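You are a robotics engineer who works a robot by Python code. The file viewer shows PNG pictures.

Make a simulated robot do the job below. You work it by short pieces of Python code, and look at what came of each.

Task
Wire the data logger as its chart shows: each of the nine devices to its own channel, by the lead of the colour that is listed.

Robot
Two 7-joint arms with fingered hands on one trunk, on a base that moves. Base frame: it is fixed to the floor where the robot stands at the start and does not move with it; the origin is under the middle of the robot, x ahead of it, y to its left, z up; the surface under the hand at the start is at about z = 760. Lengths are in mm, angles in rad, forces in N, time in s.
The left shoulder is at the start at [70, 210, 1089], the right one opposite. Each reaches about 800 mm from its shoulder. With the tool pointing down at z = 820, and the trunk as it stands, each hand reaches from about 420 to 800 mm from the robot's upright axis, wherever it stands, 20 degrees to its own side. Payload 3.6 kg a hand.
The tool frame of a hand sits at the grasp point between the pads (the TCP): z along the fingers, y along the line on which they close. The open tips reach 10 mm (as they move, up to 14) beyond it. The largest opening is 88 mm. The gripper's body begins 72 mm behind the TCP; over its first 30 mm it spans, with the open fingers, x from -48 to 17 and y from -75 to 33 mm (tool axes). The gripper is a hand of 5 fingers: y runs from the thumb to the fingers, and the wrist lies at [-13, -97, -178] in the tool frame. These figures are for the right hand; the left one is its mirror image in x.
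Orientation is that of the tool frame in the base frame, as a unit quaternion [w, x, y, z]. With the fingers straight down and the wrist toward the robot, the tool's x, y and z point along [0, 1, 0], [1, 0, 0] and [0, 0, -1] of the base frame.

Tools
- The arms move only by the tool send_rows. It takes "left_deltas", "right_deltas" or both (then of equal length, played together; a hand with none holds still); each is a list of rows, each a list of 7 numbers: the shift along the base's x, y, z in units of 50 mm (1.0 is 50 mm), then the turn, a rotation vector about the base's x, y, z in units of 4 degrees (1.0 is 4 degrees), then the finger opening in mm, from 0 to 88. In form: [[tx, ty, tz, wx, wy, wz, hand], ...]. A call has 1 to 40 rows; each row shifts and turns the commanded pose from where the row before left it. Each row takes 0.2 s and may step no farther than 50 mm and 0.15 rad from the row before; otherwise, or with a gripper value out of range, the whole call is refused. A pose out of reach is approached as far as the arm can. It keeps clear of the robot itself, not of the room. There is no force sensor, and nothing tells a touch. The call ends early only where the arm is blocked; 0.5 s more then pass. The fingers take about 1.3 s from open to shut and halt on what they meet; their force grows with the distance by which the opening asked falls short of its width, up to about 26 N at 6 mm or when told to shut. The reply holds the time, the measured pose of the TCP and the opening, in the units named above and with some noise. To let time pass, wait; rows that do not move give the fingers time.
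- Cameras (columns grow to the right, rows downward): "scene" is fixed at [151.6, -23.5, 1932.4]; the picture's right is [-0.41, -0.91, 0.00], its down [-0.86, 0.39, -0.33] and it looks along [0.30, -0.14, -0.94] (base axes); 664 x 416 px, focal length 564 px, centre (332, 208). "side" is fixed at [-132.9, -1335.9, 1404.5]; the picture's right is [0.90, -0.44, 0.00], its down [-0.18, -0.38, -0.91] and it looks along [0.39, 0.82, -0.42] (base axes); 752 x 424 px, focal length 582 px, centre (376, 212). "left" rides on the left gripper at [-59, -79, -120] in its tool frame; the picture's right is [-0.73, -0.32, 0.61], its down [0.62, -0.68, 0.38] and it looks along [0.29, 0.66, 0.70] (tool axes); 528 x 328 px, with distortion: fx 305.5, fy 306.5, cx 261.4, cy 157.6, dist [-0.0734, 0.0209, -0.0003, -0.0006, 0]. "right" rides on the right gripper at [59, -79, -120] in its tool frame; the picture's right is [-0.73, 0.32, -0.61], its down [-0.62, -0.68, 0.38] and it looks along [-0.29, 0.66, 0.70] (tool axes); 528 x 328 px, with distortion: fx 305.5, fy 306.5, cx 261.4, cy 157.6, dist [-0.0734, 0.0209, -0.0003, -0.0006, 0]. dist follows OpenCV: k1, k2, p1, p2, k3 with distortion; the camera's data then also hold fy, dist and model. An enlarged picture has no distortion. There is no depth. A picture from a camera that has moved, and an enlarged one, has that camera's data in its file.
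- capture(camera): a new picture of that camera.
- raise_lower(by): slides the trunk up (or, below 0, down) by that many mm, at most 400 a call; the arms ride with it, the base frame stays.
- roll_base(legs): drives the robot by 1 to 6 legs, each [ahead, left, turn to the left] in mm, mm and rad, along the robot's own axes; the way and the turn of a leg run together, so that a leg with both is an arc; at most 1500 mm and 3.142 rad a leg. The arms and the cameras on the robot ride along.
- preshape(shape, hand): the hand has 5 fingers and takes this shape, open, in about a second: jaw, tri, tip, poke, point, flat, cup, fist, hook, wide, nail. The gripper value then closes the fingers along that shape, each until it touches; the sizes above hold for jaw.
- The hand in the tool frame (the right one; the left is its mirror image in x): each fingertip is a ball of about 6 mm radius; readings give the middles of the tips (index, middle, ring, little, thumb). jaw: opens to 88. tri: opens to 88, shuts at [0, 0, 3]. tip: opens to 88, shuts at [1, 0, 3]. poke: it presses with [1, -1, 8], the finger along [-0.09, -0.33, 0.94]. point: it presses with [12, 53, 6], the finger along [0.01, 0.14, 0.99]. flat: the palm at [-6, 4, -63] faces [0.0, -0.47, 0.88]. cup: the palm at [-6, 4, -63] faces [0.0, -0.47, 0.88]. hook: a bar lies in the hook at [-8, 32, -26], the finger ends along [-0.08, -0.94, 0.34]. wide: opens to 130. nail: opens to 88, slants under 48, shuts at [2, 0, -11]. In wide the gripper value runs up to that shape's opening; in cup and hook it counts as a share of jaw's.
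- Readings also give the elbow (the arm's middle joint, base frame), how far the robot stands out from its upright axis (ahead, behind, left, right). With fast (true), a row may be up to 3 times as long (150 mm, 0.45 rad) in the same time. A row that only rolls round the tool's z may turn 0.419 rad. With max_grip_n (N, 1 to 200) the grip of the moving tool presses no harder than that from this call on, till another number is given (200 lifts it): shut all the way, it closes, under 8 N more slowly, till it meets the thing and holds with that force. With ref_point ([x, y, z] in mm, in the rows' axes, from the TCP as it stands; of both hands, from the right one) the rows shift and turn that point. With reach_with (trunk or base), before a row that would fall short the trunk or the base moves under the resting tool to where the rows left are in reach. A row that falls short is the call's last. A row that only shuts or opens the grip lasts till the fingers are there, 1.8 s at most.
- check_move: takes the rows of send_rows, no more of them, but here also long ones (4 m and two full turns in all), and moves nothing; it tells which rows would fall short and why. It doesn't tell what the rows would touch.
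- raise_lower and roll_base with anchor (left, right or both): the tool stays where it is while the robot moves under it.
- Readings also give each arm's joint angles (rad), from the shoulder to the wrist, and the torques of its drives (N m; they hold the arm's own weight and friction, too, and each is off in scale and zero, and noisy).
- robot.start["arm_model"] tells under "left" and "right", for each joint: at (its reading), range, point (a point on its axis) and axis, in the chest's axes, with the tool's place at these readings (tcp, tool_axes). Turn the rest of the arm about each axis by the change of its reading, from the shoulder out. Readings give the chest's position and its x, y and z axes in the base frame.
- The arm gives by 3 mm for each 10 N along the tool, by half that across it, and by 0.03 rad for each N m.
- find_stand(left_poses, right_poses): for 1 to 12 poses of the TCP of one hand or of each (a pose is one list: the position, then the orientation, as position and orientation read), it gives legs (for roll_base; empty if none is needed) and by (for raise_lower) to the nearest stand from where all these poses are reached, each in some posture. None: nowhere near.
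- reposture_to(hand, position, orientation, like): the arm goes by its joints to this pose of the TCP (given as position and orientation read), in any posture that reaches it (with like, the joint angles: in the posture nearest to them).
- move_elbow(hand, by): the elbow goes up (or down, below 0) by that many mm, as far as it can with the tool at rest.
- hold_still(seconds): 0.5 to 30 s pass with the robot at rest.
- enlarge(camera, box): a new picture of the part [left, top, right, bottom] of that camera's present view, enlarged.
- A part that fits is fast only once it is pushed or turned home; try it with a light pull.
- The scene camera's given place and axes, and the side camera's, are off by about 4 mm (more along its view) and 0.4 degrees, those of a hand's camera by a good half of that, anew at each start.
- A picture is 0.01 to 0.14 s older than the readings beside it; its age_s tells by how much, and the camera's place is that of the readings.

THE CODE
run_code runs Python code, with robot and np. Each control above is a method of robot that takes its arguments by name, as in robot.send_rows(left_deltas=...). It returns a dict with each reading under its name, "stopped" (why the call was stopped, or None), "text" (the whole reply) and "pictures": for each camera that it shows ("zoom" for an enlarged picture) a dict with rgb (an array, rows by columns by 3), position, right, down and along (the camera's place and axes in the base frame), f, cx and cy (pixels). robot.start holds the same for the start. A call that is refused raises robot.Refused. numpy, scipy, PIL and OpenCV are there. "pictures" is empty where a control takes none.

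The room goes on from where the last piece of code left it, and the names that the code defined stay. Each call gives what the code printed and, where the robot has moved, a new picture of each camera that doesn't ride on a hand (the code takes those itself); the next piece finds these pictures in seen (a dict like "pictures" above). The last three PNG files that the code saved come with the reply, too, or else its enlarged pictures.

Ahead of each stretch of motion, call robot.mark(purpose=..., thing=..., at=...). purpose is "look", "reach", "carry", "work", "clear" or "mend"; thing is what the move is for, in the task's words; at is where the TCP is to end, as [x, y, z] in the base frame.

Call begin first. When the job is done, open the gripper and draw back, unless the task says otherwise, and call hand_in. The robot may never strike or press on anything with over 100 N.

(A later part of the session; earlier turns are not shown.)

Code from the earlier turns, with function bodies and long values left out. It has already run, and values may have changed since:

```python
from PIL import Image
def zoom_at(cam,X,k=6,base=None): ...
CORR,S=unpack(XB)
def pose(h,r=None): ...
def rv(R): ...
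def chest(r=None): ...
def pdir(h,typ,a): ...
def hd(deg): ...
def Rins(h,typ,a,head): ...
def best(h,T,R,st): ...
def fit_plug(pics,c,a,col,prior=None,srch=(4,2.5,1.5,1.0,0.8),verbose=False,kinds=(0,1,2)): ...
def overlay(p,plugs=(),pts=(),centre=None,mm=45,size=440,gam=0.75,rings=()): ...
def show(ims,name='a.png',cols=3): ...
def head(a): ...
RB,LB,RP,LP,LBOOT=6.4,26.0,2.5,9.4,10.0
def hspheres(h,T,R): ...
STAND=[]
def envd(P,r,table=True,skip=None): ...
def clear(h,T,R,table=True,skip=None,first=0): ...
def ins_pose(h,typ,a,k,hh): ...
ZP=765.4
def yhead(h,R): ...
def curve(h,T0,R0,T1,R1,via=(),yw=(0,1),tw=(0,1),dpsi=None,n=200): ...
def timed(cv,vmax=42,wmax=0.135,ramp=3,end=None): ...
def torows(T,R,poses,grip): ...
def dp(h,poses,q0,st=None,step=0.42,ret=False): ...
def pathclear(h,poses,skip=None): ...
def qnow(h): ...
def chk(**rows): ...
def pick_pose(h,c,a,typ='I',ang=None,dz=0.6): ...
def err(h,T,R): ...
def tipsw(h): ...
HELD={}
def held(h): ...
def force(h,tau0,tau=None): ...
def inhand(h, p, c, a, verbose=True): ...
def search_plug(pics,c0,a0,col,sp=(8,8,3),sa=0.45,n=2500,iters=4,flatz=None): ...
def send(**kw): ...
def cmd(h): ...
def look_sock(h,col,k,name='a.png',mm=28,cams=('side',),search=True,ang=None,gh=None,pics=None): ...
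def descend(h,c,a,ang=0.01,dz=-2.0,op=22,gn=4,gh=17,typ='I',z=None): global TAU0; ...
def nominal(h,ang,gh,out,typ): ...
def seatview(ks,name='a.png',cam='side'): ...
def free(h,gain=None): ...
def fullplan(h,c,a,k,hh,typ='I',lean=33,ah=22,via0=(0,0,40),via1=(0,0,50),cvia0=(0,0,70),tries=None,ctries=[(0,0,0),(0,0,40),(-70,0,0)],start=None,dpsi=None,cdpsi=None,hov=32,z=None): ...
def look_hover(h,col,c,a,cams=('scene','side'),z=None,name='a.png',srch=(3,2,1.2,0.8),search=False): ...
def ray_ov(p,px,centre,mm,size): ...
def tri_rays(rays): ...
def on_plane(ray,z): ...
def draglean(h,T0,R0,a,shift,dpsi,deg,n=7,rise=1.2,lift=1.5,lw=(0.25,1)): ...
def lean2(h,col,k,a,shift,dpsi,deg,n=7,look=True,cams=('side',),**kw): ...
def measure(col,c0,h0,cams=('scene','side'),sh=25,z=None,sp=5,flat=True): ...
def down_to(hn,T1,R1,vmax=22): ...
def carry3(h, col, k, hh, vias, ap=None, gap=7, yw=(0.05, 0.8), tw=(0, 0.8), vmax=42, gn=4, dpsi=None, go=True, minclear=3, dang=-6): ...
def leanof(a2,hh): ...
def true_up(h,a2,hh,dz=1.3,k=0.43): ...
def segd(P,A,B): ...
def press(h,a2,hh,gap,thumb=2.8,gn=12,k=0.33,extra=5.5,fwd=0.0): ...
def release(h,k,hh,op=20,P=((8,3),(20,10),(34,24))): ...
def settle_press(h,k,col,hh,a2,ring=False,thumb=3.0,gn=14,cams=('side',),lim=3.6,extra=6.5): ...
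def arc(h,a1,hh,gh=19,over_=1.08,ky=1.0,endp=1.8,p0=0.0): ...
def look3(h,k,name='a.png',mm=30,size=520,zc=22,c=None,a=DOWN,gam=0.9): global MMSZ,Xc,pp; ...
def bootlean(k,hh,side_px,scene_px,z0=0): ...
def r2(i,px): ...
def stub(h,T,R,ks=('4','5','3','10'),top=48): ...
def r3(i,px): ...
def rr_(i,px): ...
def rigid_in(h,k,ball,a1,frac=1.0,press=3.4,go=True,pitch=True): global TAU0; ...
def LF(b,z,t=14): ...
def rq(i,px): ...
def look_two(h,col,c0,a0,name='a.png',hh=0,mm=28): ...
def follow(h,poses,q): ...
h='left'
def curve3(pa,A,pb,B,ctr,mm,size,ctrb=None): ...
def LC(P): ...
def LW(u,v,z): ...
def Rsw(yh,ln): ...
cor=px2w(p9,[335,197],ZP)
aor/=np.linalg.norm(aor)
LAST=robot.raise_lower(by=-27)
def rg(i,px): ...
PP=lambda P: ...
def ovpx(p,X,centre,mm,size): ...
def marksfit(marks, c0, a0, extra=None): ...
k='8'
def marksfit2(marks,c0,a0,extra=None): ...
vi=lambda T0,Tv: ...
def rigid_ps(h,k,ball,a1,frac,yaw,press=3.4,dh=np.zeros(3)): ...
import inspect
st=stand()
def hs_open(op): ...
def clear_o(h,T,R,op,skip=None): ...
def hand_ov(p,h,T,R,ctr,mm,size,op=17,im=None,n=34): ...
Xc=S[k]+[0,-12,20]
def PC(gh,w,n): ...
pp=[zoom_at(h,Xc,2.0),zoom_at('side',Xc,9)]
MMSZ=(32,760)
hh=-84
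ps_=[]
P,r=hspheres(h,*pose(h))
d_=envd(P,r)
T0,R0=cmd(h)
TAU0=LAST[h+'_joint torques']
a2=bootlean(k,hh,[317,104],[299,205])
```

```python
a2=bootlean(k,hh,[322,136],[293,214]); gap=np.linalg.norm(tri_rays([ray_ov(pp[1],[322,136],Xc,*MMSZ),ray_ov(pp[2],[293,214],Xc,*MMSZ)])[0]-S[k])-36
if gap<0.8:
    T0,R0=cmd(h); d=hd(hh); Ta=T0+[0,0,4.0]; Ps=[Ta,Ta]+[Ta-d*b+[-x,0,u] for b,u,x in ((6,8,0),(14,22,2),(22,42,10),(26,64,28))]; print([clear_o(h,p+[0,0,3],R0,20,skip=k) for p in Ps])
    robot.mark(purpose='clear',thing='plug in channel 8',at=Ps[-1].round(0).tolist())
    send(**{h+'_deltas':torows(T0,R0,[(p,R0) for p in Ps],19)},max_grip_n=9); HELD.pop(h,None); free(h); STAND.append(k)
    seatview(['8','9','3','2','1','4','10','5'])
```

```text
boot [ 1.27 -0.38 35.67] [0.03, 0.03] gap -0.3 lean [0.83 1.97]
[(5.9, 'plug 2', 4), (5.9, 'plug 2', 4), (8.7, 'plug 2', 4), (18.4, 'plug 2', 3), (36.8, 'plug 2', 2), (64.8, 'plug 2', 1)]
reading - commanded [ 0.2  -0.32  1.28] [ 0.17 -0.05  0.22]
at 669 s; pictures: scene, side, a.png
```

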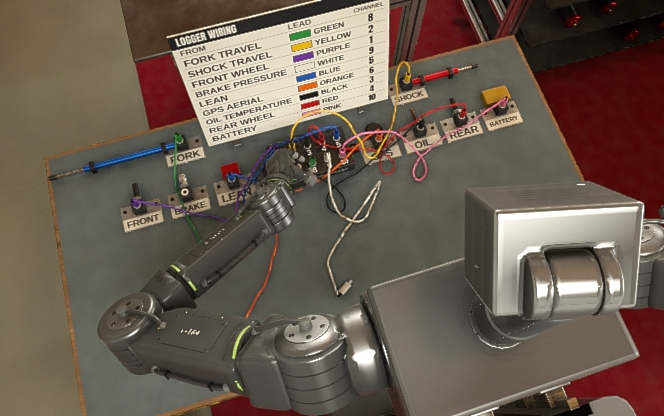

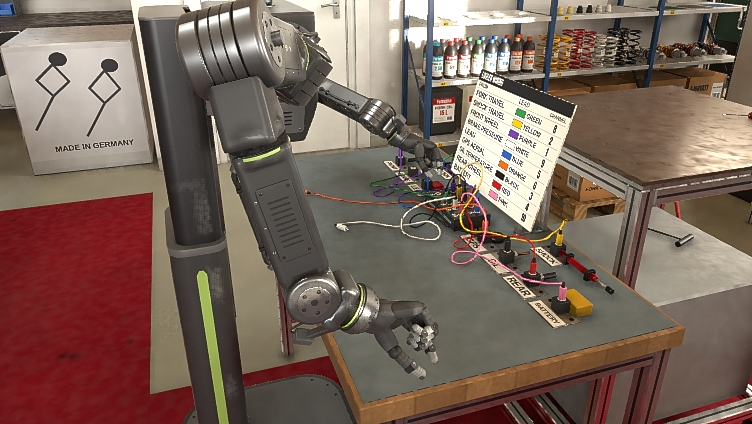

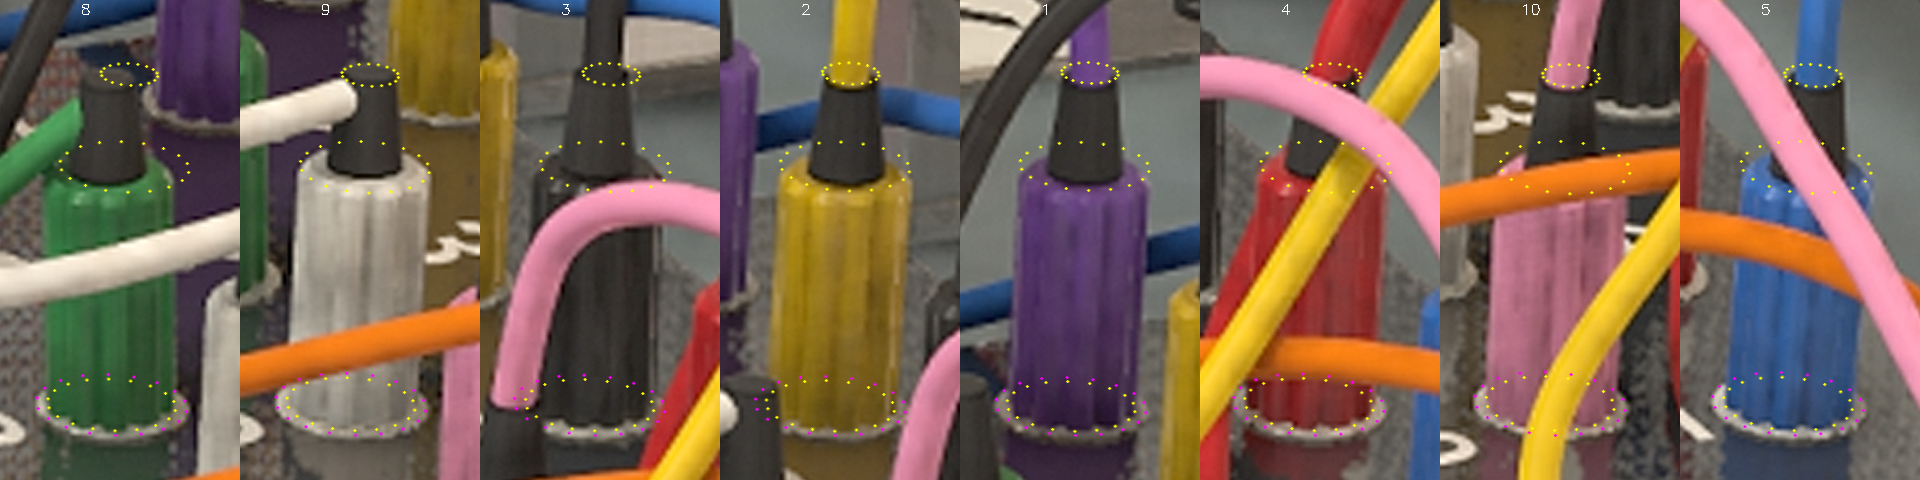

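```python
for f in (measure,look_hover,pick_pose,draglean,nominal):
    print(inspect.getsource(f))
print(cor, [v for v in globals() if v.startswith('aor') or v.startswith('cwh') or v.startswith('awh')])
X=np.r_[cor[:2],ZP]; p1=zoom_at('side',X,8); Xw=S['6']+[-30,0,0]; p2=zoom_at('side',Xw,4); p3=zoom_at(h,Xw,1.2)
show([overlay(p1,[],pts=[X],centre=X,mm=50,size=640,gam=0.8),overlay(p2,[],centre=Xw,mm=100,size=640,gam=0.7,rings=[S['6']]),overlay(p3,[],centre=Xw,mm=100,size=640,gam=0.7,rings=[S['6']])],'a.png')
```

```text
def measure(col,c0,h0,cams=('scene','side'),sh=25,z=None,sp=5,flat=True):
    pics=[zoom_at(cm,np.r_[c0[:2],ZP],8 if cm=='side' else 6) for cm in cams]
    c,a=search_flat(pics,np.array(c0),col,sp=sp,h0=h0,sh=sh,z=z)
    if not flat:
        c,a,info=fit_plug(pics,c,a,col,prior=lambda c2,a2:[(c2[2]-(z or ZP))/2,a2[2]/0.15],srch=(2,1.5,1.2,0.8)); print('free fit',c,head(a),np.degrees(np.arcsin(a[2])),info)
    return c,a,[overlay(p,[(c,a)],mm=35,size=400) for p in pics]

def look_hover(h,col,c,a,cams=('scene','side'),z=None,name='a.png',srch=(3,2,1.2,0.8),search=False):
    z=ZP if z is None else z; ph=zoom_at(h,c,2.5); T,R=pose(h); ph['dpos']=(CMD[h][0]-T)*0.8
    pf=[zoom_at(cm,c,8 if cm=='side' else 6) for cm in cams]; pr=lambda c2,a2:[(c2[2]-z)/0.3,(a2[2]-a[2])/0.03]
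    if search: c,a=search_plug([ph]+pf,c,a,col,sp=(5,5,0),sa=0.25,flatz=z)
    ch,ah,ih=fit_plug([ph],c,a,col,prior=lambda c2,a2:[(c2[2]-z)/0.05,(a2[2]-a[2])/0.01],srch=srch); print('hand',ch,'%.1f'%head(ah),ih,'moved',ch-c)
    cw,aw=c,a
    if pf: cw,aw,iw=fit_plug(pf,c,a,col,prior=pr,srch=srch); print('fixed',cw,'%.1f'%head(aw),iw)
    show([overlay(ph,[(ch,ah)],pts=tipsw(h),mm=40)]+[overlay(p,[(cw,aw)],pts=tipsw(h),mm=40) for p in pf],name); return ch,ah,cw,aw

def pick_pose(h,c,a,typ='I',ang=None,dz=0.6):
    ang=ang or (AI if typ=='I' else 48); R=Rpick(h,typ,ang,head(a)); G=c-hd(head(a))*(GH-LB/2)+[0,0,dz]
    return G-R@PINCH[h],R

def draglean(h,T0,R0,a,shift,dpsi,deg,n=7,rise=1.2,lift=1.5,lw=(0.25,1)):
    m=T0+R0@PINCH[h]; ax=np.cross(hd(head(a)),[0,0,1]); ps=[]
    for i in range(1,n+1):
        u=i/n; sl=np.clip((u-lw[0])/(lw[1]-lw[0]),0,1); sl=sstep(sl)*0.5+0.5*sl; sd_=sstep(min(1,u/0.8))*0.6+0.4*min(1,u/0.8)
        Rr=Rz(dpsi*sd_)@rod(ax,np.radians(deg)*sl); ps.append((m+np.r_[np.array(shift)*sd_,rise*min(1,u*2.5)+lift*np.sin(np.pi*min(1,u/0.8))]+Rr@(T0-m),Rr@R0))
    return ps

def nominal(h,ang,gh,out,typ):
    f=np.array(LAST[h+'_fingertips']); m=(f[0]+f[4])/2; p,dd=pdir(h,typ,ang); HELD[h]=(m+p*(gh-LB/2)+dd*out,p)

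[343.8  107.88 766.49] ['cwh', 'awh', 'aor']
at 669 s; pictures: a.png
```

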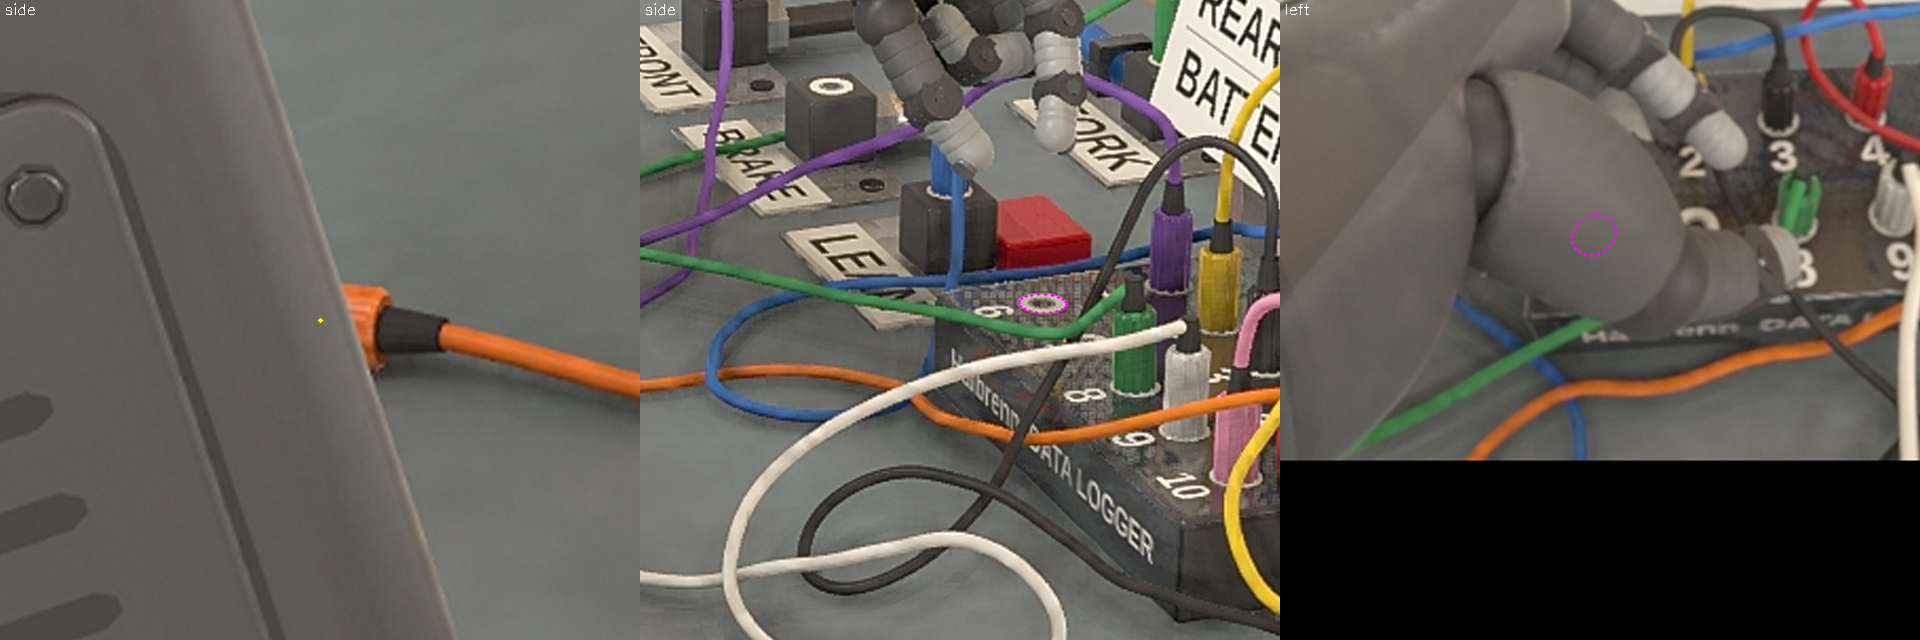

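```python
col='orange'; k='6'; hh=-22; c,a=cor.copy(),aor.copy(); print(head(a))
b=on_plane(p1,[443,336],X,50,640,ZP) if False else None
o,v=ray_ov(p1,[443,336],X,50,640)[:2]; b=o+v*((ZP-o[2])/v[2]); print('boot top now',b,'before',c-a*23)
r=fullplan(h,c,a,k,hh,'I',lean=31,ah=22,via0=(-50,30,40),via1=(0,0,60),cvia0=(20,0,90))
print(None if r is None else len(r))
```

```text
140.51140410177715
boot top now [358.81  93.28 766.49] before [361.55  93.25 766.49]
left rows 21 dp (0.32, 4.36) clear (41.8, 'table', 7, 18) (0, 0, 0) (0, 1)
pick q [  -0.09    1.48   -0.83    1.89    1.89   -0.96   -2.13  253.97  274.87 1168.12    0.46] lean q [   0.94    1.21   -1.85    1.7     1.87   -1.3    -1.65  338.98  239.18 1135.23    0.12]
left rows 16 dp (0.25, 3.08) clear (30.6, 'table', 7, 0) (0, 0, 0) (0, 1)
end clear (9.3, 'logger', 0) 24 every row is in reach
21
at 669 s; pictures: scene, side
```

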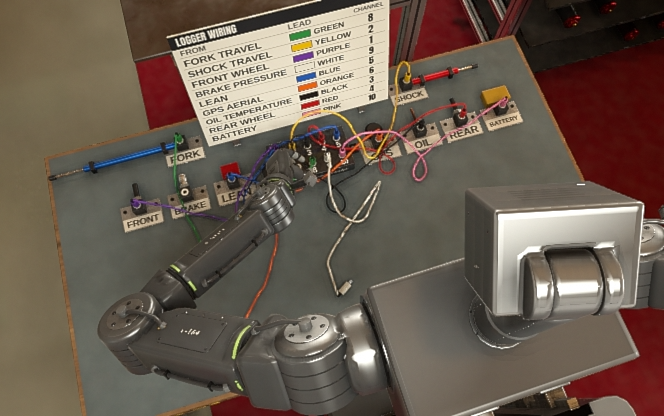

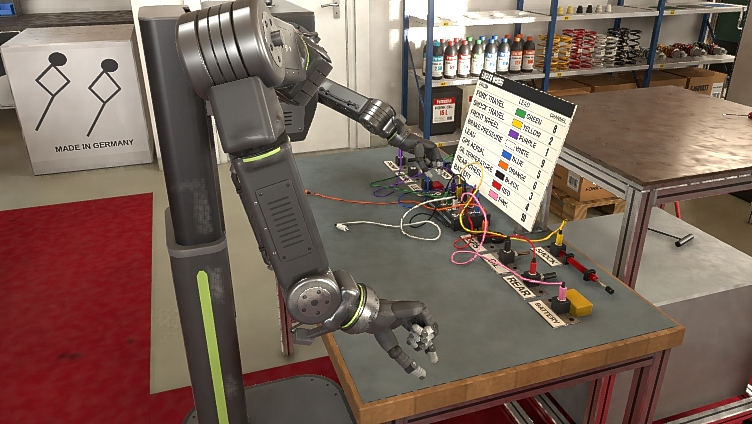

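```python
c=c+np.r_[(b-(c-a*23))[:2]*0.7,0]
r=fullplan(h,c,a,k,hh,'I',lean=31,ah=22,via0=(-50,30,40),via1=(0,0,60),cvia0=(20,0,90))
robot.mark(purpose='reach',thing='orange plug',at=c.round(0).tolist())
send(**{h+'_deltas':torows(*cmd(h),r,21)}); err(h,*r[-1]); free(h); print(qnow(h))
ch,ah,cw,aw=look_hover(h,col,c,a,cams=('scene','side'),search=True)
```

```text
left rows 21 dp (0.32, 4.42) clear (41.8, 'table', 7, 18) (0, 0, 0) (0, 1)
pick q [  -0.16    1.47   -0.76    1.89    1.88   -0.96   -2.13  252.13  275.15 1168.05    0.46] lean q [   0.93    1.22   -1.85    1.71    1.86   -1.3    -1.65  337.62  239.87 1135.23    0.12]
left rows 16 dp (0.25, 3.1) clear (30.5, 'table', 7, 0) (0, 0, 0) (0, 1)
end clear (9.3, 'logger', 0) 24 every row is in reach
left t=674.1 pos err [0.78 1.77 0.11] rot err deg [0.03 0.1  0.23] open 18.7 q [ 0.94  1.58 -1.86  1.97  1.96 -0.94 -2.13] m=0.48 chest z 1223.2
reading - commanded [0.78 1.77 0.11] [0.03 0.1  0.23]
[ 0.94  1.58 -1.86  1.97  1.96 -0.94 -2.13]
hand [342.61 109.01 766.49] 140.0 [33] moved [ 0.13 -0.73  0.  ]
fixed [341.4  109.49 766.47] 141.4 [9, 21]
at 674 s; pictures: scene, side, a.png
```

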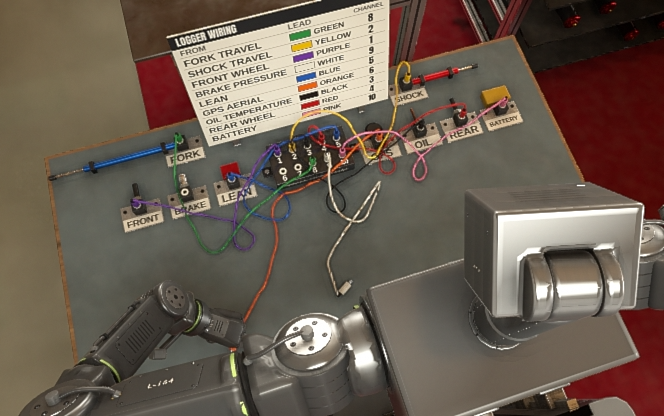

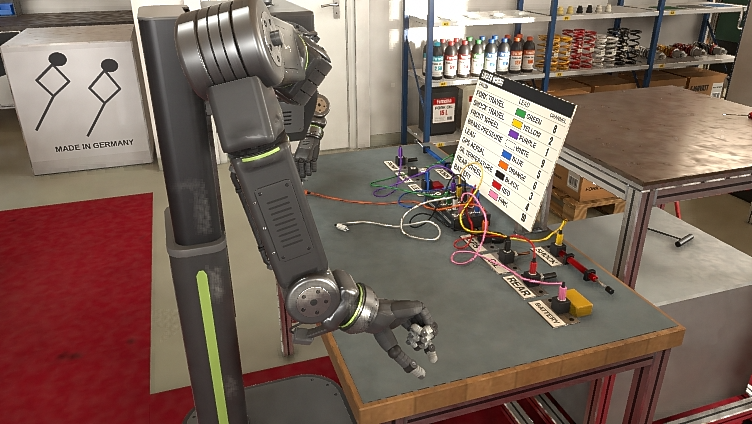

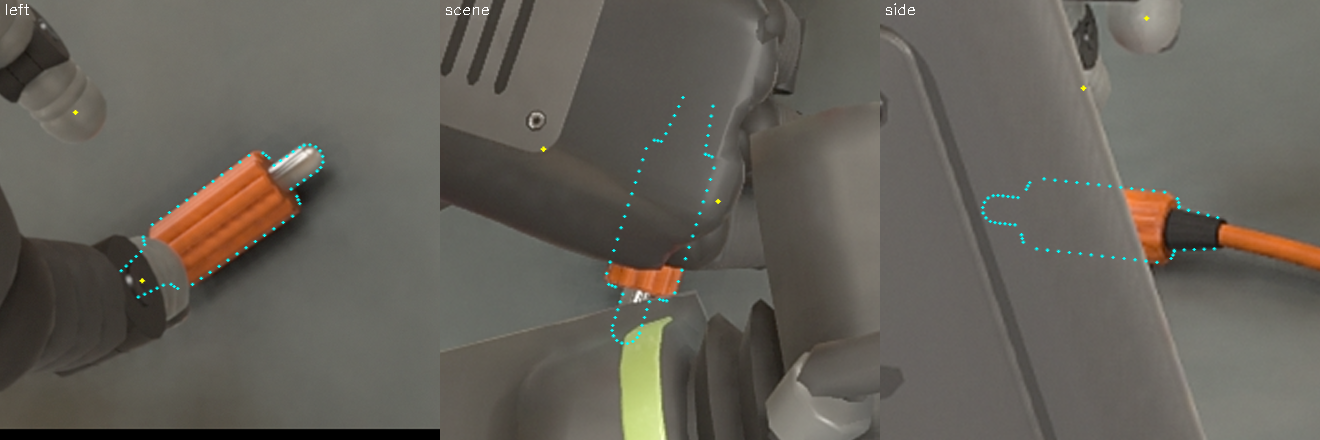

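```python
c=(ch*0.6+cw*0.4); a=hd(140.5)
descend(h,c,a,op=21,gh=18.5,typ='I',dz=-2.2); print(qnow(h))
c0,a0=held(h); pq=[zoom_at(h,c0,3),zoom_at('side',c0,8)]
show([overlay(p,[(c0,a0)],pts=tipsw(h),centre=c0,mm=30,size=520,gam=0.8) for p in pq],'a.png')
T0,R0=cmd(h); lp=draglean(h,T0,R0,a,a[:2]*10,0,31,n=6,rise=0.6,lift=0.2,lw=(0.1,1)); print(chk(**{h+'_deltas':torows(T0,R0,lp,0)}),follow(h,lp,qnow(h))[:2],pathclear(h,lp))
```

```text
left t=676.1 pos err [ 2.1  -0.04  3.91] rot err deg [ 0.32 -0.12 -0.27] open 0.1 q [ 0.9   1.49 -1.88  1.88  1.96 -0.87 -2.16] m=0.54 chest z 1223.3
F [-2.67 -2.48 -9.53] [-1.5, 7.6, 3.3] [0.5, -14.9, 3.6]
[ 0.9   1.49 -1.88  1.88  1.96 -0.87 -2.16]
every row is in reach (array([ 0.97,  1.22, -1.9 ,  1.7 ,  1.87, -1.28, -1.67]), np.float64(0.13663371652185718)) (-1.5, 'table', 7, 0)
at 676 s; pictures: scene, side, a.png
```

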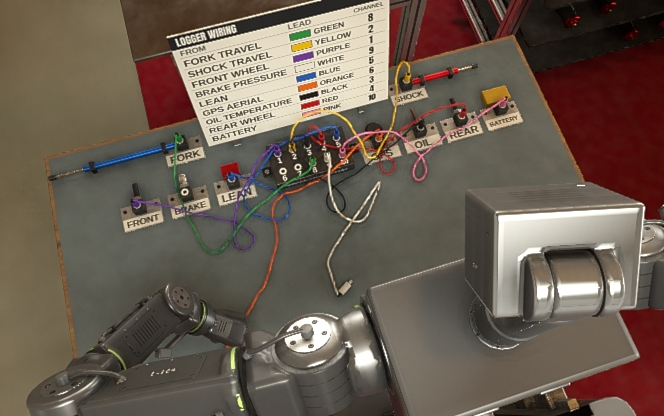

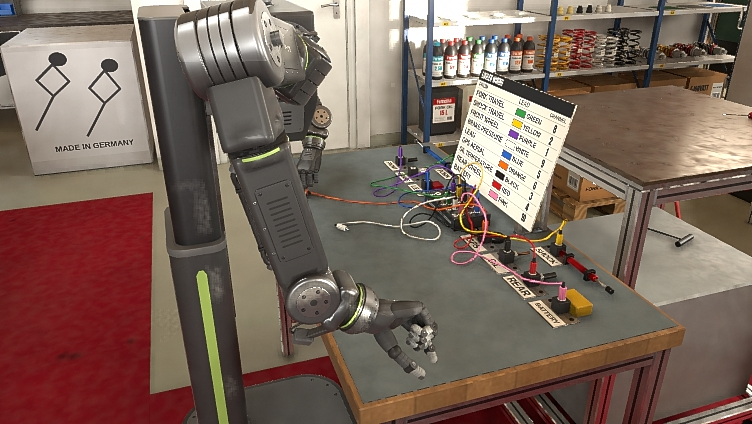

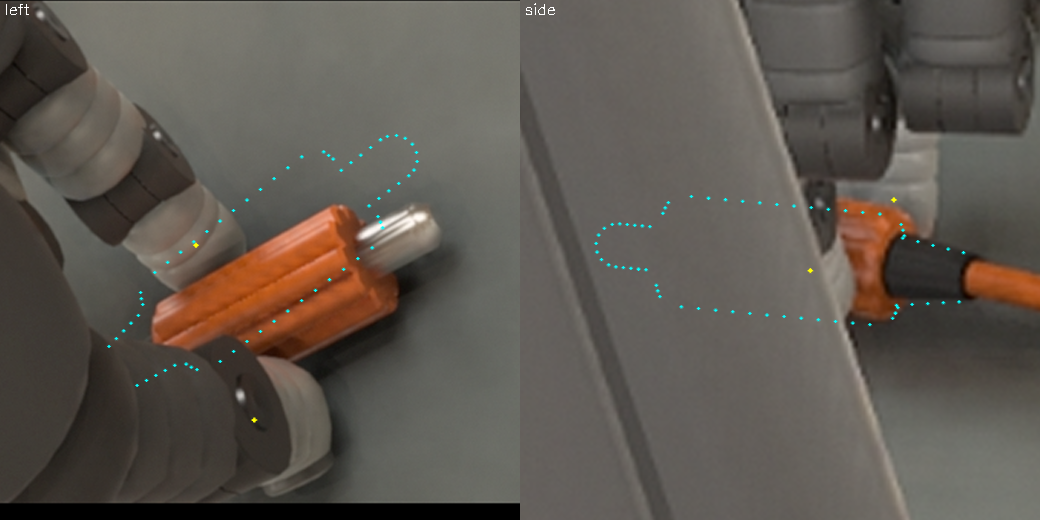

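```python
T,R=pose(h); f=np.array(LAST[h+'_fingertips']); m=T+R@((f[0]+f[4])/2); print(m)
cc=np.r_[(m+a*5.5)[:2],ZP]
c1,a1=search_plug(pq[:1],cc,a,col,sp=(3,3,0),sa=0.2,flatz=ZP)
c1,a1,info=fit_plug(pq[:1],c1,a1,col,prior=lambda c2,a2:[(c2[2]-ZP)/0.3,a2[2]/0.05],srch=(2,1.5,1.2,0.8)); print(c1,head(a1),a1,info)
ct,at,out,dh3=inhand(h,pq[0],c1,a1); print('skew',np.degrees(np.arcsin(at[1])))
show([overlay(p,[(c1,a1)],pts=tipsw(h),centre=c0,mm=30,size=520,gam=0.8) for p in pq],'a.png')
```

```text
[350.86 108.84 768.17]
[346.44 112.62 766.53] 126.95155194280927 [-0.6   0.8   0.09] [42]
in hand: outward -0.3, pinch above front 20.2, angle -5.4, tips apart 22.6, reading error [-0.12 -1.9  -2.62]
skew -13.248060321414613
at 676 s; pictures: a.png
```

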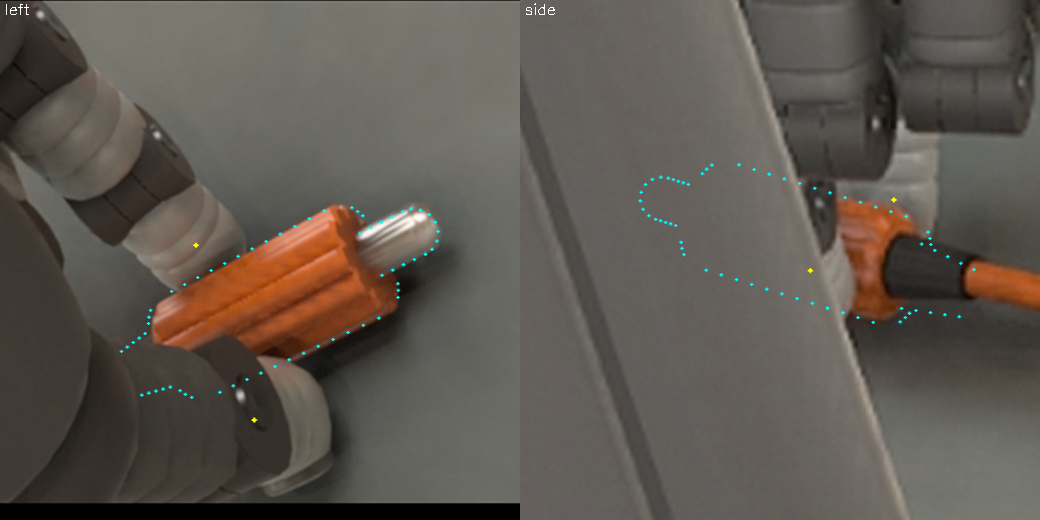

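```python
HELD[h]=(ct,np.array([np.sign(at[0]),0,0.]))
lean2(h,col,k,a,a[:2]*10,0,31,n=6,rise=1.4,lift=0.2,lw=(0.1,1),look=False)
c2,a2,ct,at=look_two(h,col,*held(h))
```

```text
left t=677.9 pos err [ 2.5  -2.42  1.45] rot err deg [ 0.07  0.02 -0.05] open 0.9 q [ 0.95  1.22 -1.89  1.7   1.87 -1.27 -1.67] m=0.14 chest z 1223.7
F [-0.58  1.47 -4.21] [-1.7, 8.9, 5.5] [-0.8, -11.4, 3.3]
[338.35 115.41 768.2 ] [-0.76  0.65  0.01] [ 43.64 -37.13] [33, 2]
in hand: outward 0.4, pinch above front 17.7, angle 30.8, tips apart 20.4, reading error [0.84 0.64 1.83]
skew -0.8
at 678 s; pictures: scene, side, a.png
```

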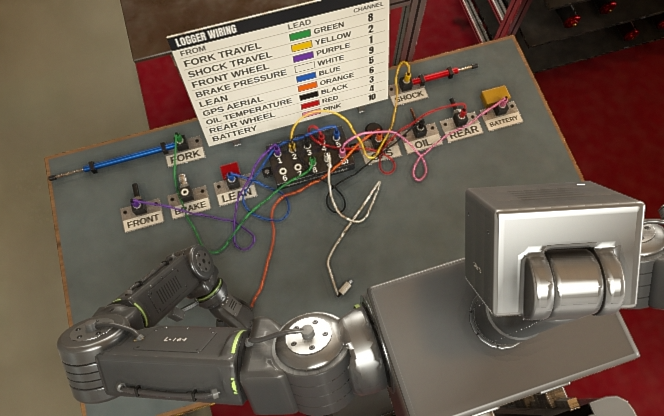

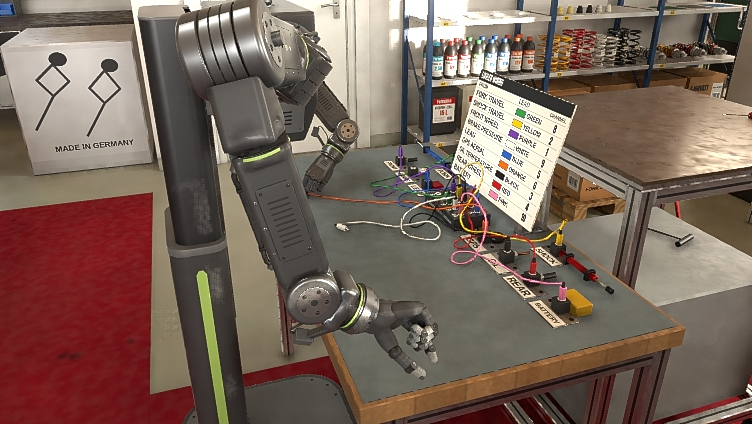

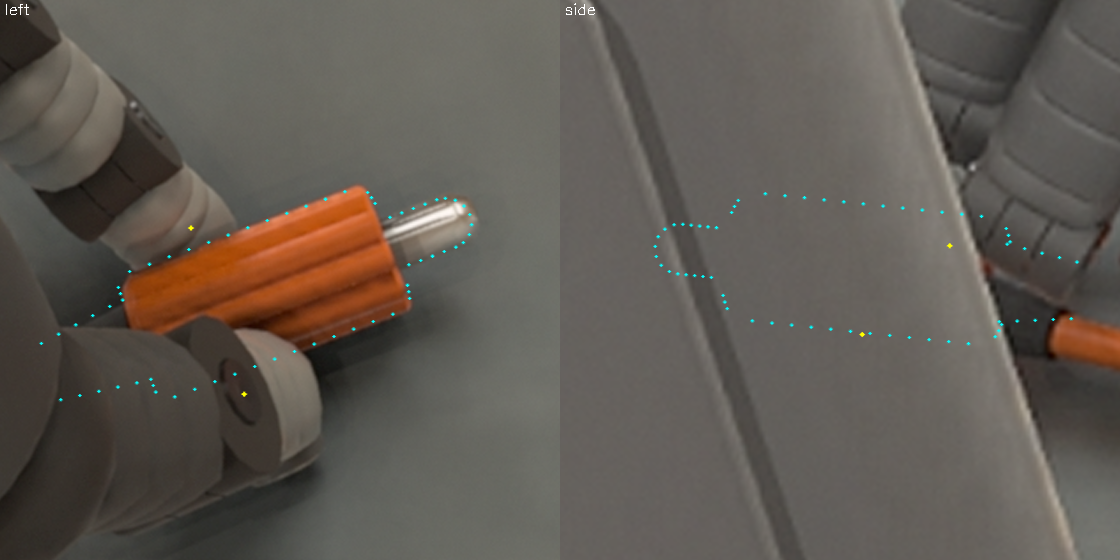

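```python
HELD[h]=(ct,at)
Xw=S['6']+[-30,10,5]; pw=[zoom_at('side',Xw,4),zoom_at('scene',Xw,3)]
Tv,Rv=ins_pose(h,'I',21,k,hh); Tv=Tv+[0,0,2]
ims=[hand_ov(p,h,Tv,Rv,Xw,110,900,op=13,n=38,im=overlay(p,[],centre=Xw,mm=110,size=900,gam=0.75,rings=[S['6']])) for p in pw]
Image.fromarray(np.hstack(ims)).save('a.png')
```

```text
at 678 s; pictures: a.png
```

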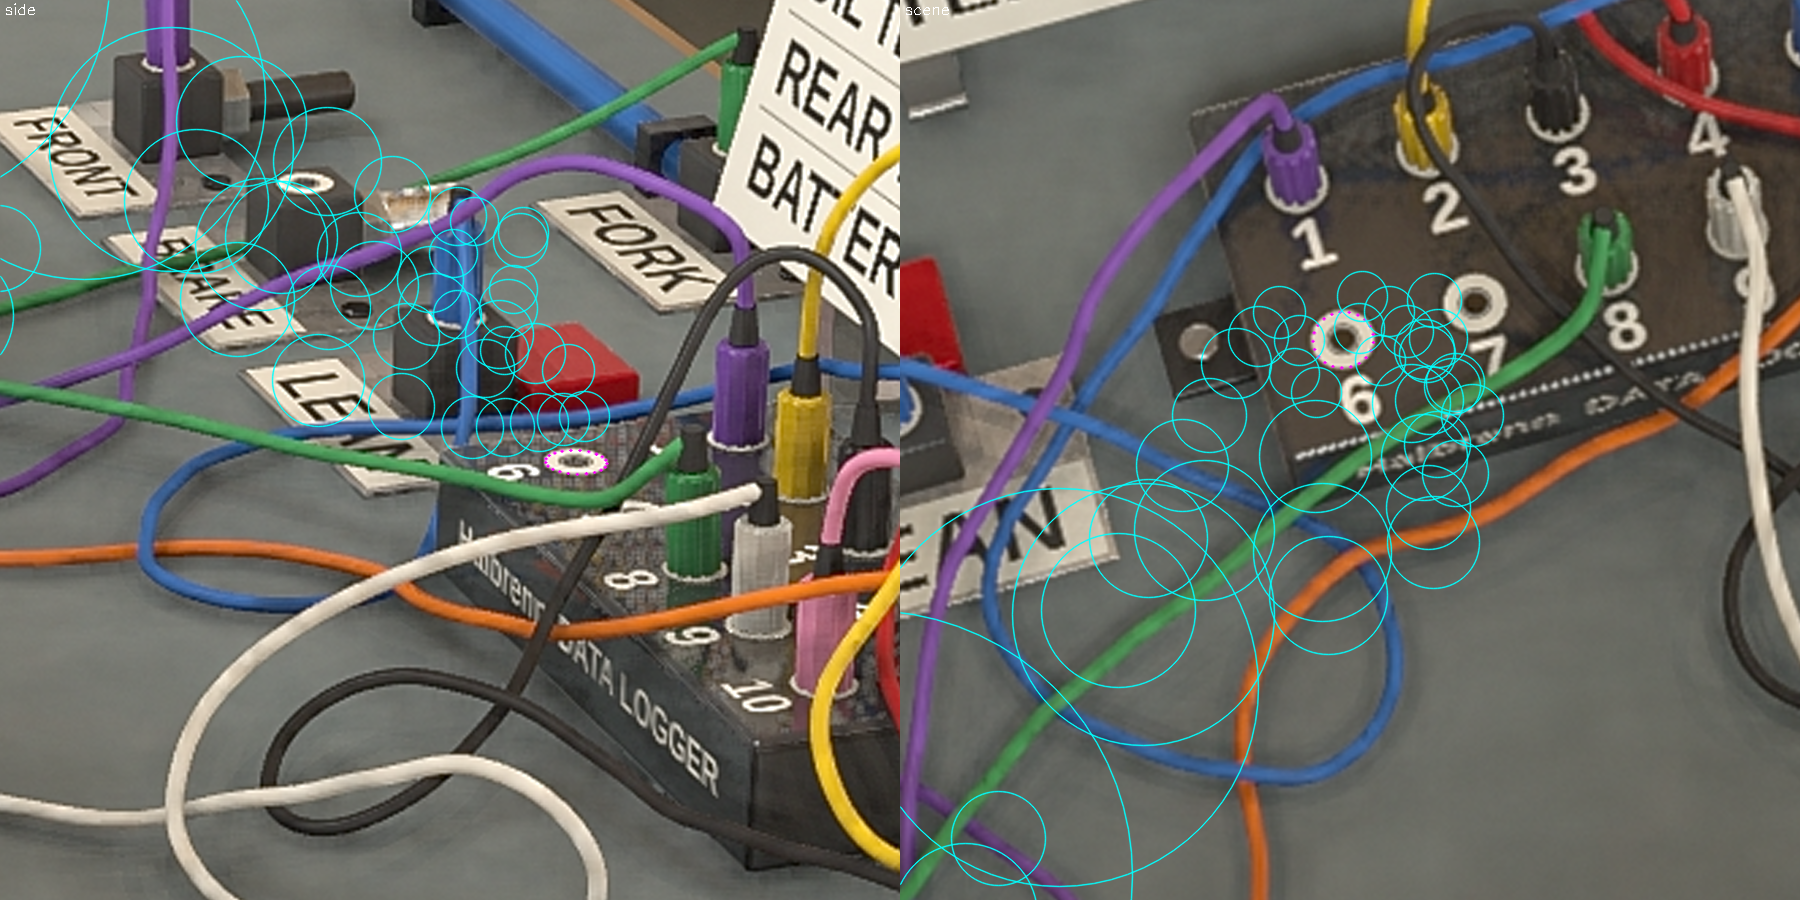

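```python
vi=lambda T0,Tv:[T0+[20,-5,150],Tv-hd(hh)*45+[0,0,115]]
ok=carry3(h,col,k,hh,vi,ap=21,dang=-7,gap=7,gn=5,go=False)
ct,at=HELD[h]; f=np.array(LAST[h+'_fingertips']); m=(f[0]+f[4])/2; Rv=Rins(h,'I',21,hh); p_,_=pdir(h,'I',24); Tv=S[k]+[0,0,7]-Rv@(m+p_*(17.7+LP)); T0,R0=cmd(h)
for yw,tw in (((0.05,0.8),(0,0.8)),((0.05,0.75),(0.15,0.85)),((0.1,0.8),(0.3,0.85))):
    ps=timed(curve(h,T0,R0,Tv,Rv,via=vi(T0,Tv),yw=yw,tw=tw),vmax=42,wmax=0.145,ramp=2.5); print(len(ps),yhead(h,Rv)-yhead(h,R0),dp(h,ps,qnow(h)),follow(h,ps,qnow(h))[:2],pathclear(h,ps[2:]))
```

```text
18 (28.6, 'logger', 0, 15) every row is in reach
18 17.499897318107983 (-1, 5) (array([ 0.8 ,  0.99, -1.6 ,  1.64,  3.83, -0.34, -4.19]), np.float64(-1.245636499356709)) (28.6, 'logger', 0, 15)
18 17.499897318107983 (0.13, 4.59) (array([ 0.48,  0.96, -1.15,  1.64,  3.06, -0.28, -3.57]), np.float64(-0.5710785643178076)) (28.6, 'logger', 0, 15)
20 17.499897318107983 (0.11, 4.74) (array([ 0.37,  0.92, -1.  ,  1.64,  2.75, -0.3 , -3.32]), np.float64(-0.3168506398575528)) (28.6, 'logger', 0, 17)
at 678 s; pictures: scene, side
```

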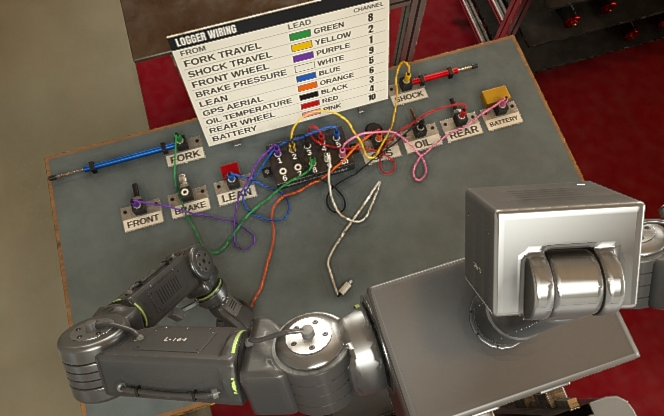

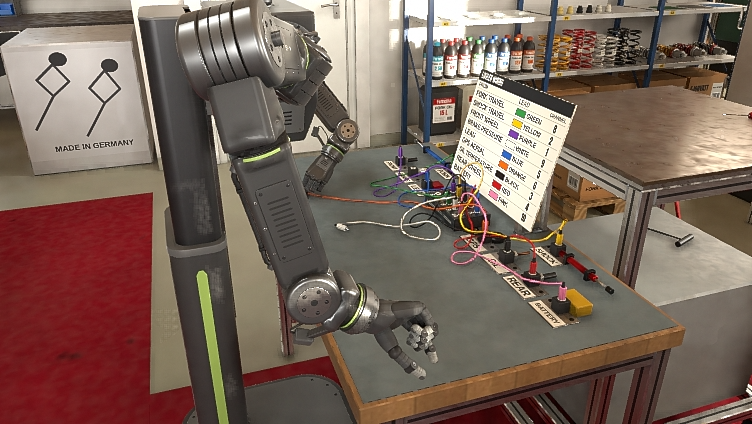

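```python
for hh_ in (-15,-25,-35):
  Rv=Rins(h,'I',21,hh_); Tv=S[k]+[0,0,7]-Rv@(m+p_*(17.7+LP)); print(hh_,clear(h,Tv-[0,0,17],Rv),best(h,Tv,Rv,st))
  for v0 in ([10,-90,150],[30,-130,130]):
    for yw,tw in (((0.0,0.6),(0.15,0.85)),((0.05,0.8),(0.25,0.85)),((0.4,0.85),(0.2,0.85))):
        ps=timed(curve(h,T0,R0,Tv,Rv,via=[T0+v0,Tv+[-50,-15,110]],yw=yw,tw=tw),vmax=42,wmax=0.145,ramp=2.5); r=dp(h,ps,qnow(h),ret=True); fq=follow(h,ps,qnow(h))
        print('  ',v0,yw,tw,len(ps),r[0],r[1][-1,:7].round(2) if r[0]!=-1 else r,fq[0].round(2),round(fq[1],2),pathclear(h,ps[2:]))
```

```text
-15 (11.6, 'logger', 0) 0.8054940651855036
   [10, -90, 150] (0.0, 0.6) (0.15, 0.85) 19 (0.15, 4.46) [ 0.57  0.98 -1.33  1.71  0.94  0.21 -1.37] [ 0.33  0.92 -0.98  1.71 -0.11  0.13 -0.45] 0.06 (28.6, 'logger', 0, 16)
   [10, -90, 150] (0.05, 0.8) (0.25, 0.85) 20 (0.18, 4.1) [ 0.57  0.98 -1.33  1.71  0.94  0.21 -1.37] [ 0.38  0.93 -1.06  1.71  0.2   0.13 -0.73] 0.01 (28.6, 'logger', 0, 17)
   [10, -90, 150] (0.4, 0.85) (0.2, 0.85) 20 (0.17, 3.56) [ 0.76  0.99 -1.58  1.71  1.23  0.3  -1.57] [ 0.13  0.8  -0.67  1.71  2.05 -0.25 -2.75] -0.01 (28.6, 'logger', 0, 17)
   [30, -130, 130] (0.0, 0.6) (0.15, 0.85) 19 (0.22, 3.68) [ 0.48  0.97 -1.21  1.71  0.7   0.17 -1.17] [ 0.33  0.92 -0.99  1.71 -0.08  0.13 -0.47] 0.08 (28.6, 'logger', 0, 16)
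   [30, -130, 130] (0.05, 0.8) (0.25, 0.85) 20 (0.21, 3.5) [ 0.48  0.97 -1.21  1.71  0.7   0.17 -1.17] [ 0.37  0.93 -1.05  1.71  0.18  0.13 -0.71] 0.03 (28.6, 'logger', 0, 17)
   [30, -130, 130] (0.4, 0.85) (0.2, 0.85) 20 (0.19, 3.29) [ 0.94  0.98 -1.83  1.71  1.39  0.41 -1.66] [ 0.07  0.74 -0.57  1.71  1.9  -0.31 -2.65] 0.01 (28.6, 'logger', 0, 17)
-25 (11.6, 'logger', 0) 0.9070917746136324
   [10, -90, 150] (0.0, 0.6) (0.15, 0.85) 19 (0.18, 4.01) [ 0.04  0.59 -0.32  1.61  1.82 -0.72 -2.74] [ 0.35  0.91 -0.94  1.61  2.61 -0.38 -3.21] -0.21 (28.6, 'logger', 0, 16)
   [10, -90, 150] (0.05, 0.8) (0.25, 0.85) 20 (0.17, 4.03) [ 0.02  0.54 -0.27  1.61  1.76 -0.77 -2.72] [ 0.33  0.9  -0.91  1.61  2.56 -0.39 -3.17] -0.17 (28.6, 'logger', 0, 17)
   [10, -90, 150] (0.4, 0.85) (0.2, 0.85) 19 (0.18, 3.94) [ 0.04  0.59 -0.32  1.61  1.82 -0.72 -2.74] [ 0.39  0.92 -1.01  1.61  2.71 -0.37 -3.29] -0.28 (28.6, 'logger', 0, 16)
   [30, -130, 130] (0.0, 0.6) (0.15, 0.85) 19 (0.2, 3.75) [ 0.02  0.54 -0.27  1.61  1.76 -0.77 -2.72] [ 0.3   0.88 -0.87  1.61  2.49 -0.41 -3.12] -0.12 (28.6, 'logger', 0, 16)
   [30, -130, 130] (0.05, 0.8) (0.25, 0.85) 20 (0.19, 3.78) [ 0.01  0.5  -0.21  1.61  1.71 -0.82 -2.71] [ 0.3   0.88 -0.85  1.61  2.47 -0.41 -3.11] -0.1 (28.6, 'logger', 0, 17)
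   [30, -130, 130] (0.4, 0.85) (0.2, 0.85) 19 (0.2, 3.61) [ 0.04  0.59 -0.32  1.61  1.82 -0.72 -2.74] [ 0.35  0.91 -0.94  1.61  2.61 -0.38 -3.21] -0.21 (28.6, 'logger', 0, 16)
-35 (11.6, 'logger', 0) 0.8463775158902256
   [10, -90, 150] (0.0, 0.6) (0.15, 0.85) 19 (0.16, 4.26) [ 0.1   0.5  -0.21  1.49  1.78 -1.04 -2.82] [ 0.59  0.94 -1.21  1.49  2.83 -0.58 -3.37] -0.37 (28.6, 'logger', 0, 16)
   [10, -90, 150] (0.05, 0.8) (0.25, 0.85) 20 (0.17, 4.29) [ 0.1   0.5  -0.21  1.49  1.78 -1.04 -2.82] [ 0.55  0.93 -1.15  1.49  2.75 -0.59 -3.32] -0.32 (28.6, 'logger', 0, 17)
   [10, -90, 150] (0.4, 0.85) (0.2, 0.85) 19 (0.18, 4.21) [ 0.1   0.5  -0.21  1.49  1.78 -1.04 -2.82] [ 0.57  0.93 -1.19  1.49  2.8  -0.59 -3.35] -0.35 (28.6, 'logger', 0, 16)
   [30, -130, 130] (0.0, 0.6) (0.15, 0.85) 19 (0.18, 3.88) [ 0.1   0.5  -0.21  1.49  1.78 -1.04 -2.82] [ 0.54  0.93 -1.14  1.49  2.75 -0.6  -3.32] -0.31 (28.6, 'logger', 0, 16)
   [30, -130, 130] (0.05, 0.8) (0.25, 0.85) 20 (0.19, 3.96) [ 0.09  0.45 -0.15  1.49  1.73 -1.09 -2.81] [ 0.51  0.92 -1.09  1.49  2.69 -0.6  -3.28] -0.28 (28.6, 'logger', 0, 17)
   [30, -130, 130] (0.4, 0.85) (0.2, 0.85) 19 (0.19, 3.87) [ 0.09  0.45 -0.15  1.49  1.73 -1.09 -2.81] [ 0.53  0.92 -1.12  1.49  2.73 -0.6  -3.3 ] -0.3 (28.6, 'logger', 0, 16)
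at 678 s; pictures: none, as the robot has not moved
```

```python
for hh_ in (-8,0,8):
  Rv=Rins(h,'I',21,hh_); Tv=S[k]+[0,0,7]-Rv@(m+p_*(17.7+LP)); print(hh_,clear(h,Tv-[0,0,17],Rv),clear(h,Tv-[0,0,17],Rv,table=True,skip=None),best(h,Tv,Rv,st))
  for v0 in ([30,-130,130],[60,-130,110]):
    for yw,tw in (((0.0,0.6),(0.15,0.85)),((0.2,0.85),(0.25,0.85))):
        ps=timed(curve(h,T0,R0,Tv,Rv,via=[T0+v0,Tv+[-50,-15,110]],yw=yw,tw=tw),vmax=42,wmax=0.145,ramp=2.5); r=dp(h,ps,qnow(h),ret=True); fq=follow(h,ps,qnow(h))
        print('  ',v0,yw,tw,len(ps),r[0],r[1][-1,:7].round(2) if r[0]!=-1 else r,fq[0].round(2),round(fq[1],2),pathclear(h,ps[2:]),chk(**{h+'_deltas':torows(T0,R0,ps,0)}))
```

```text
-8 (11.6, 'logger', 0) (11.6, 'logger', 0) 0.7492843869655426
   [30, -130, 130] (0.0, 0.6) (0.15, 0.85) 19 (0.18, 4.43) [ 0.15  0.82 -0.77  1.77  1.34 -0.04 -1.99] [ 0.2   0.85 -0.85  1.77 -0.8  -0.01  0.2 ] 0.08 (28.6, 'logger', 0, 16) every row is in reach
   [30, -130, 130] (0.2, 0.85) (0.25, 0.85) 20 (0.18, 4.03) [ 0.15  0.82 -0.77  1.77  1.34 -0.04 -1.99] [ 0.2   0.85 -0.84  1.77 -0.26 -0.01 -0.36] 0.01 (28.6, 'logger', 0, 17) every row is in reach
   [60, -130, 110] (0.0, 0.6) (0.15, 0.85) 19 (0.22, 3.98) [ 0.15  0.82 -0.77  1.77  1.34 -0.04 -1.99] [ 0.2   0.85 -0.85  1.77 -0.68 -0.01  0.07] 0.08 (28.6, 'logger', 0, 16) every row is in reach
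   [60, -130, 110] (0.2, 0.85) (0.25, 0.85) 20 (0.2, 3.83) [ 0.15  0.82 -0.77  1.77  1.34 -0.04 -1.99] [ 0.19  0.85 -0.84  1.77 -0.17 -0.01 -0.44] -0.0 (28.6, 'logger', 0, 17) every row is in reach
0 (11.6, 'logger', 0) (11.6, 'logger', 0) 0.7009109071518866
   [30, -130, 130] (0.0, 0.6) (0.15, 0.85) 19 (0.14, 4.83) [-0.01  0.66 -0.55  1.82  0.4  -0.17 -1.19] [ 0.46  0.92 -1.25  1.82 -1.01 -0.38  0.58] 0.09 (28.6, 'logger', 0, 16) every row is in reach
   [30, -130, 130] (0.2, 0.85) (0.25, 0.85) 20 (0.19, 4.18) [-0.04  0.61 -0.49  1.82  0.62 -0.2  -1.46] [ 0.2   0.83 -0.89  1.82 -0.74 -0.22  0.14] 0.01 (28.6, 'logger', 0, 17) every row is in reach
   [60, -130, 110] (0.0, 0.6) (0.15, 0.85) 19 (0.19, 4.21) [-0.01  0.66 -0.55  1.82  0.4  -0.17 -1.19] [ 0.41  0.91 -1.18  1.82 -0.99 -0.35  0.53] 0.09 (28.6, 'logger', 0, 16) every row is in reach
   [60, -130, 110] (0.2, 0.85) (0.25, 0.85) 20 (0.18, 3.96) [-0.04  0.61 -0.49  1.82  0.62 -0.2  -1.46] [ 0.17  0.81 -0.85  1.82 -0.67 -0.2   0.05] -0.0 (28.6, 'logger', 0, 17) every row is in reach
8 (11.6, 'logger', 0) (11.6, 'logger', 0) 0.6702874095545712
   [30, -130, 130] (0.0, 0.6) (0.15, 0.85) 20 (0.1, 5.7) [-0.1   0.47 -0.42  1.85  0.16 -0.27 -1.11] [ 0.64  0.9  -1.5   1.85 -0.88 -0.66  0.58] 0.1 (24.3, 'plug 8', 4, 17) every row is in reach
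   [30, -130, 130] (0.2, 0.85) (0.25, 0.85) 21 (0.19, 4.59) [-0.13  0.42 -0.36  1.85  0.31 -0.29 -1.31] [ 0.38  0.86 -1.16  1.85 -0.83 -0.52  0.36] 0.01 (24.3, 'plug 8', 4, 18) every row is in reach
   [60, -130, 110] (0.0, 0.6) (0.15, 0.85) 20 (0.14, 4.82) [-0.1   0.47 -0.42  1.85  0.16 -0.27 -1.11] [ 0.6   0.9  -1.45  1.85 -0.88 -0.64  0.55] 0.1 (24.3, 'plug 8', 4, 17) every row is in reach
   [60, -130, 110] (0.2, 0.85) (0.25, 0.85) 21 (0.2, 4.29) [-0.13  0.42 -0.36  1.85  0.31 -0.29 -1.31] [ 0.33  0.84 -1.1   1.85 -0.82 -0.5   0.32] 0.0 (24.3, 'plug 8', 4, 18) every row is in reach
at 678 s; pictures: scene, side
```

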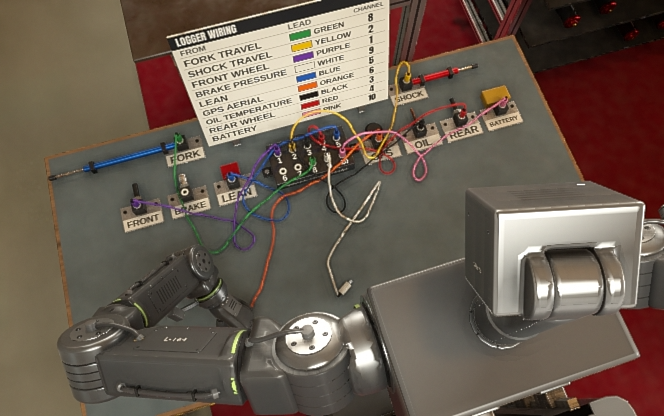

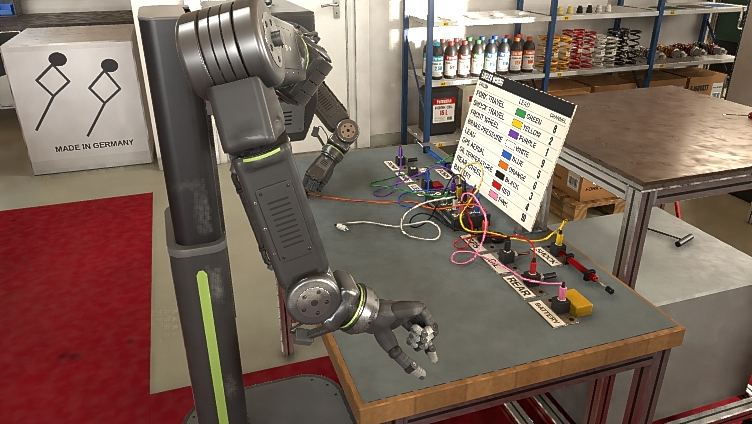

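```python
hh=3
ok=carry3(h,col,k,hh,lambda T0,Tv:[T0+[60,-130,115],Tv+[-50,-15,110]],ap=21,dang=-7,gap=7,gn=5,yw=(0,0.6),tw=(0.15,0.85))
if ok: c1,a1=look_sock(h,col,k,mm=28,search=True,cams=('side','scene'))
```

```text
20 (28.2, 'plug 8', 4, 17) every row is in reach
left t=683.0 pos err [-1.11 -1.3  -0.34] rot err deg [ 0.12  0.13 -0.14] open 0.0 q [ 0.48  0.91 -1.3   1.83 -0.96 -0.47  0.55] m=0.69 chest z 1223.2
reading - commanded [-1.11 -1.3  -0.34] [ 0.12  0.13 -0.14]
in hand: outward 2.5, pinch above front 19.0, angle 10.2, tips apart 20.1, reading error [-1.15  0.56 -0.03]
search [ 9.5 -4.7 18.9  1.9 -0.8] ring (array([0.34, 0.74]), 0.58) [34, 19] tip - socket [-6.86  2.44  6.06] tilt 12.4 [-0.19  0.09 -0.98] skew -5.8
at 683 s; pictures: scene, side, a.png
```

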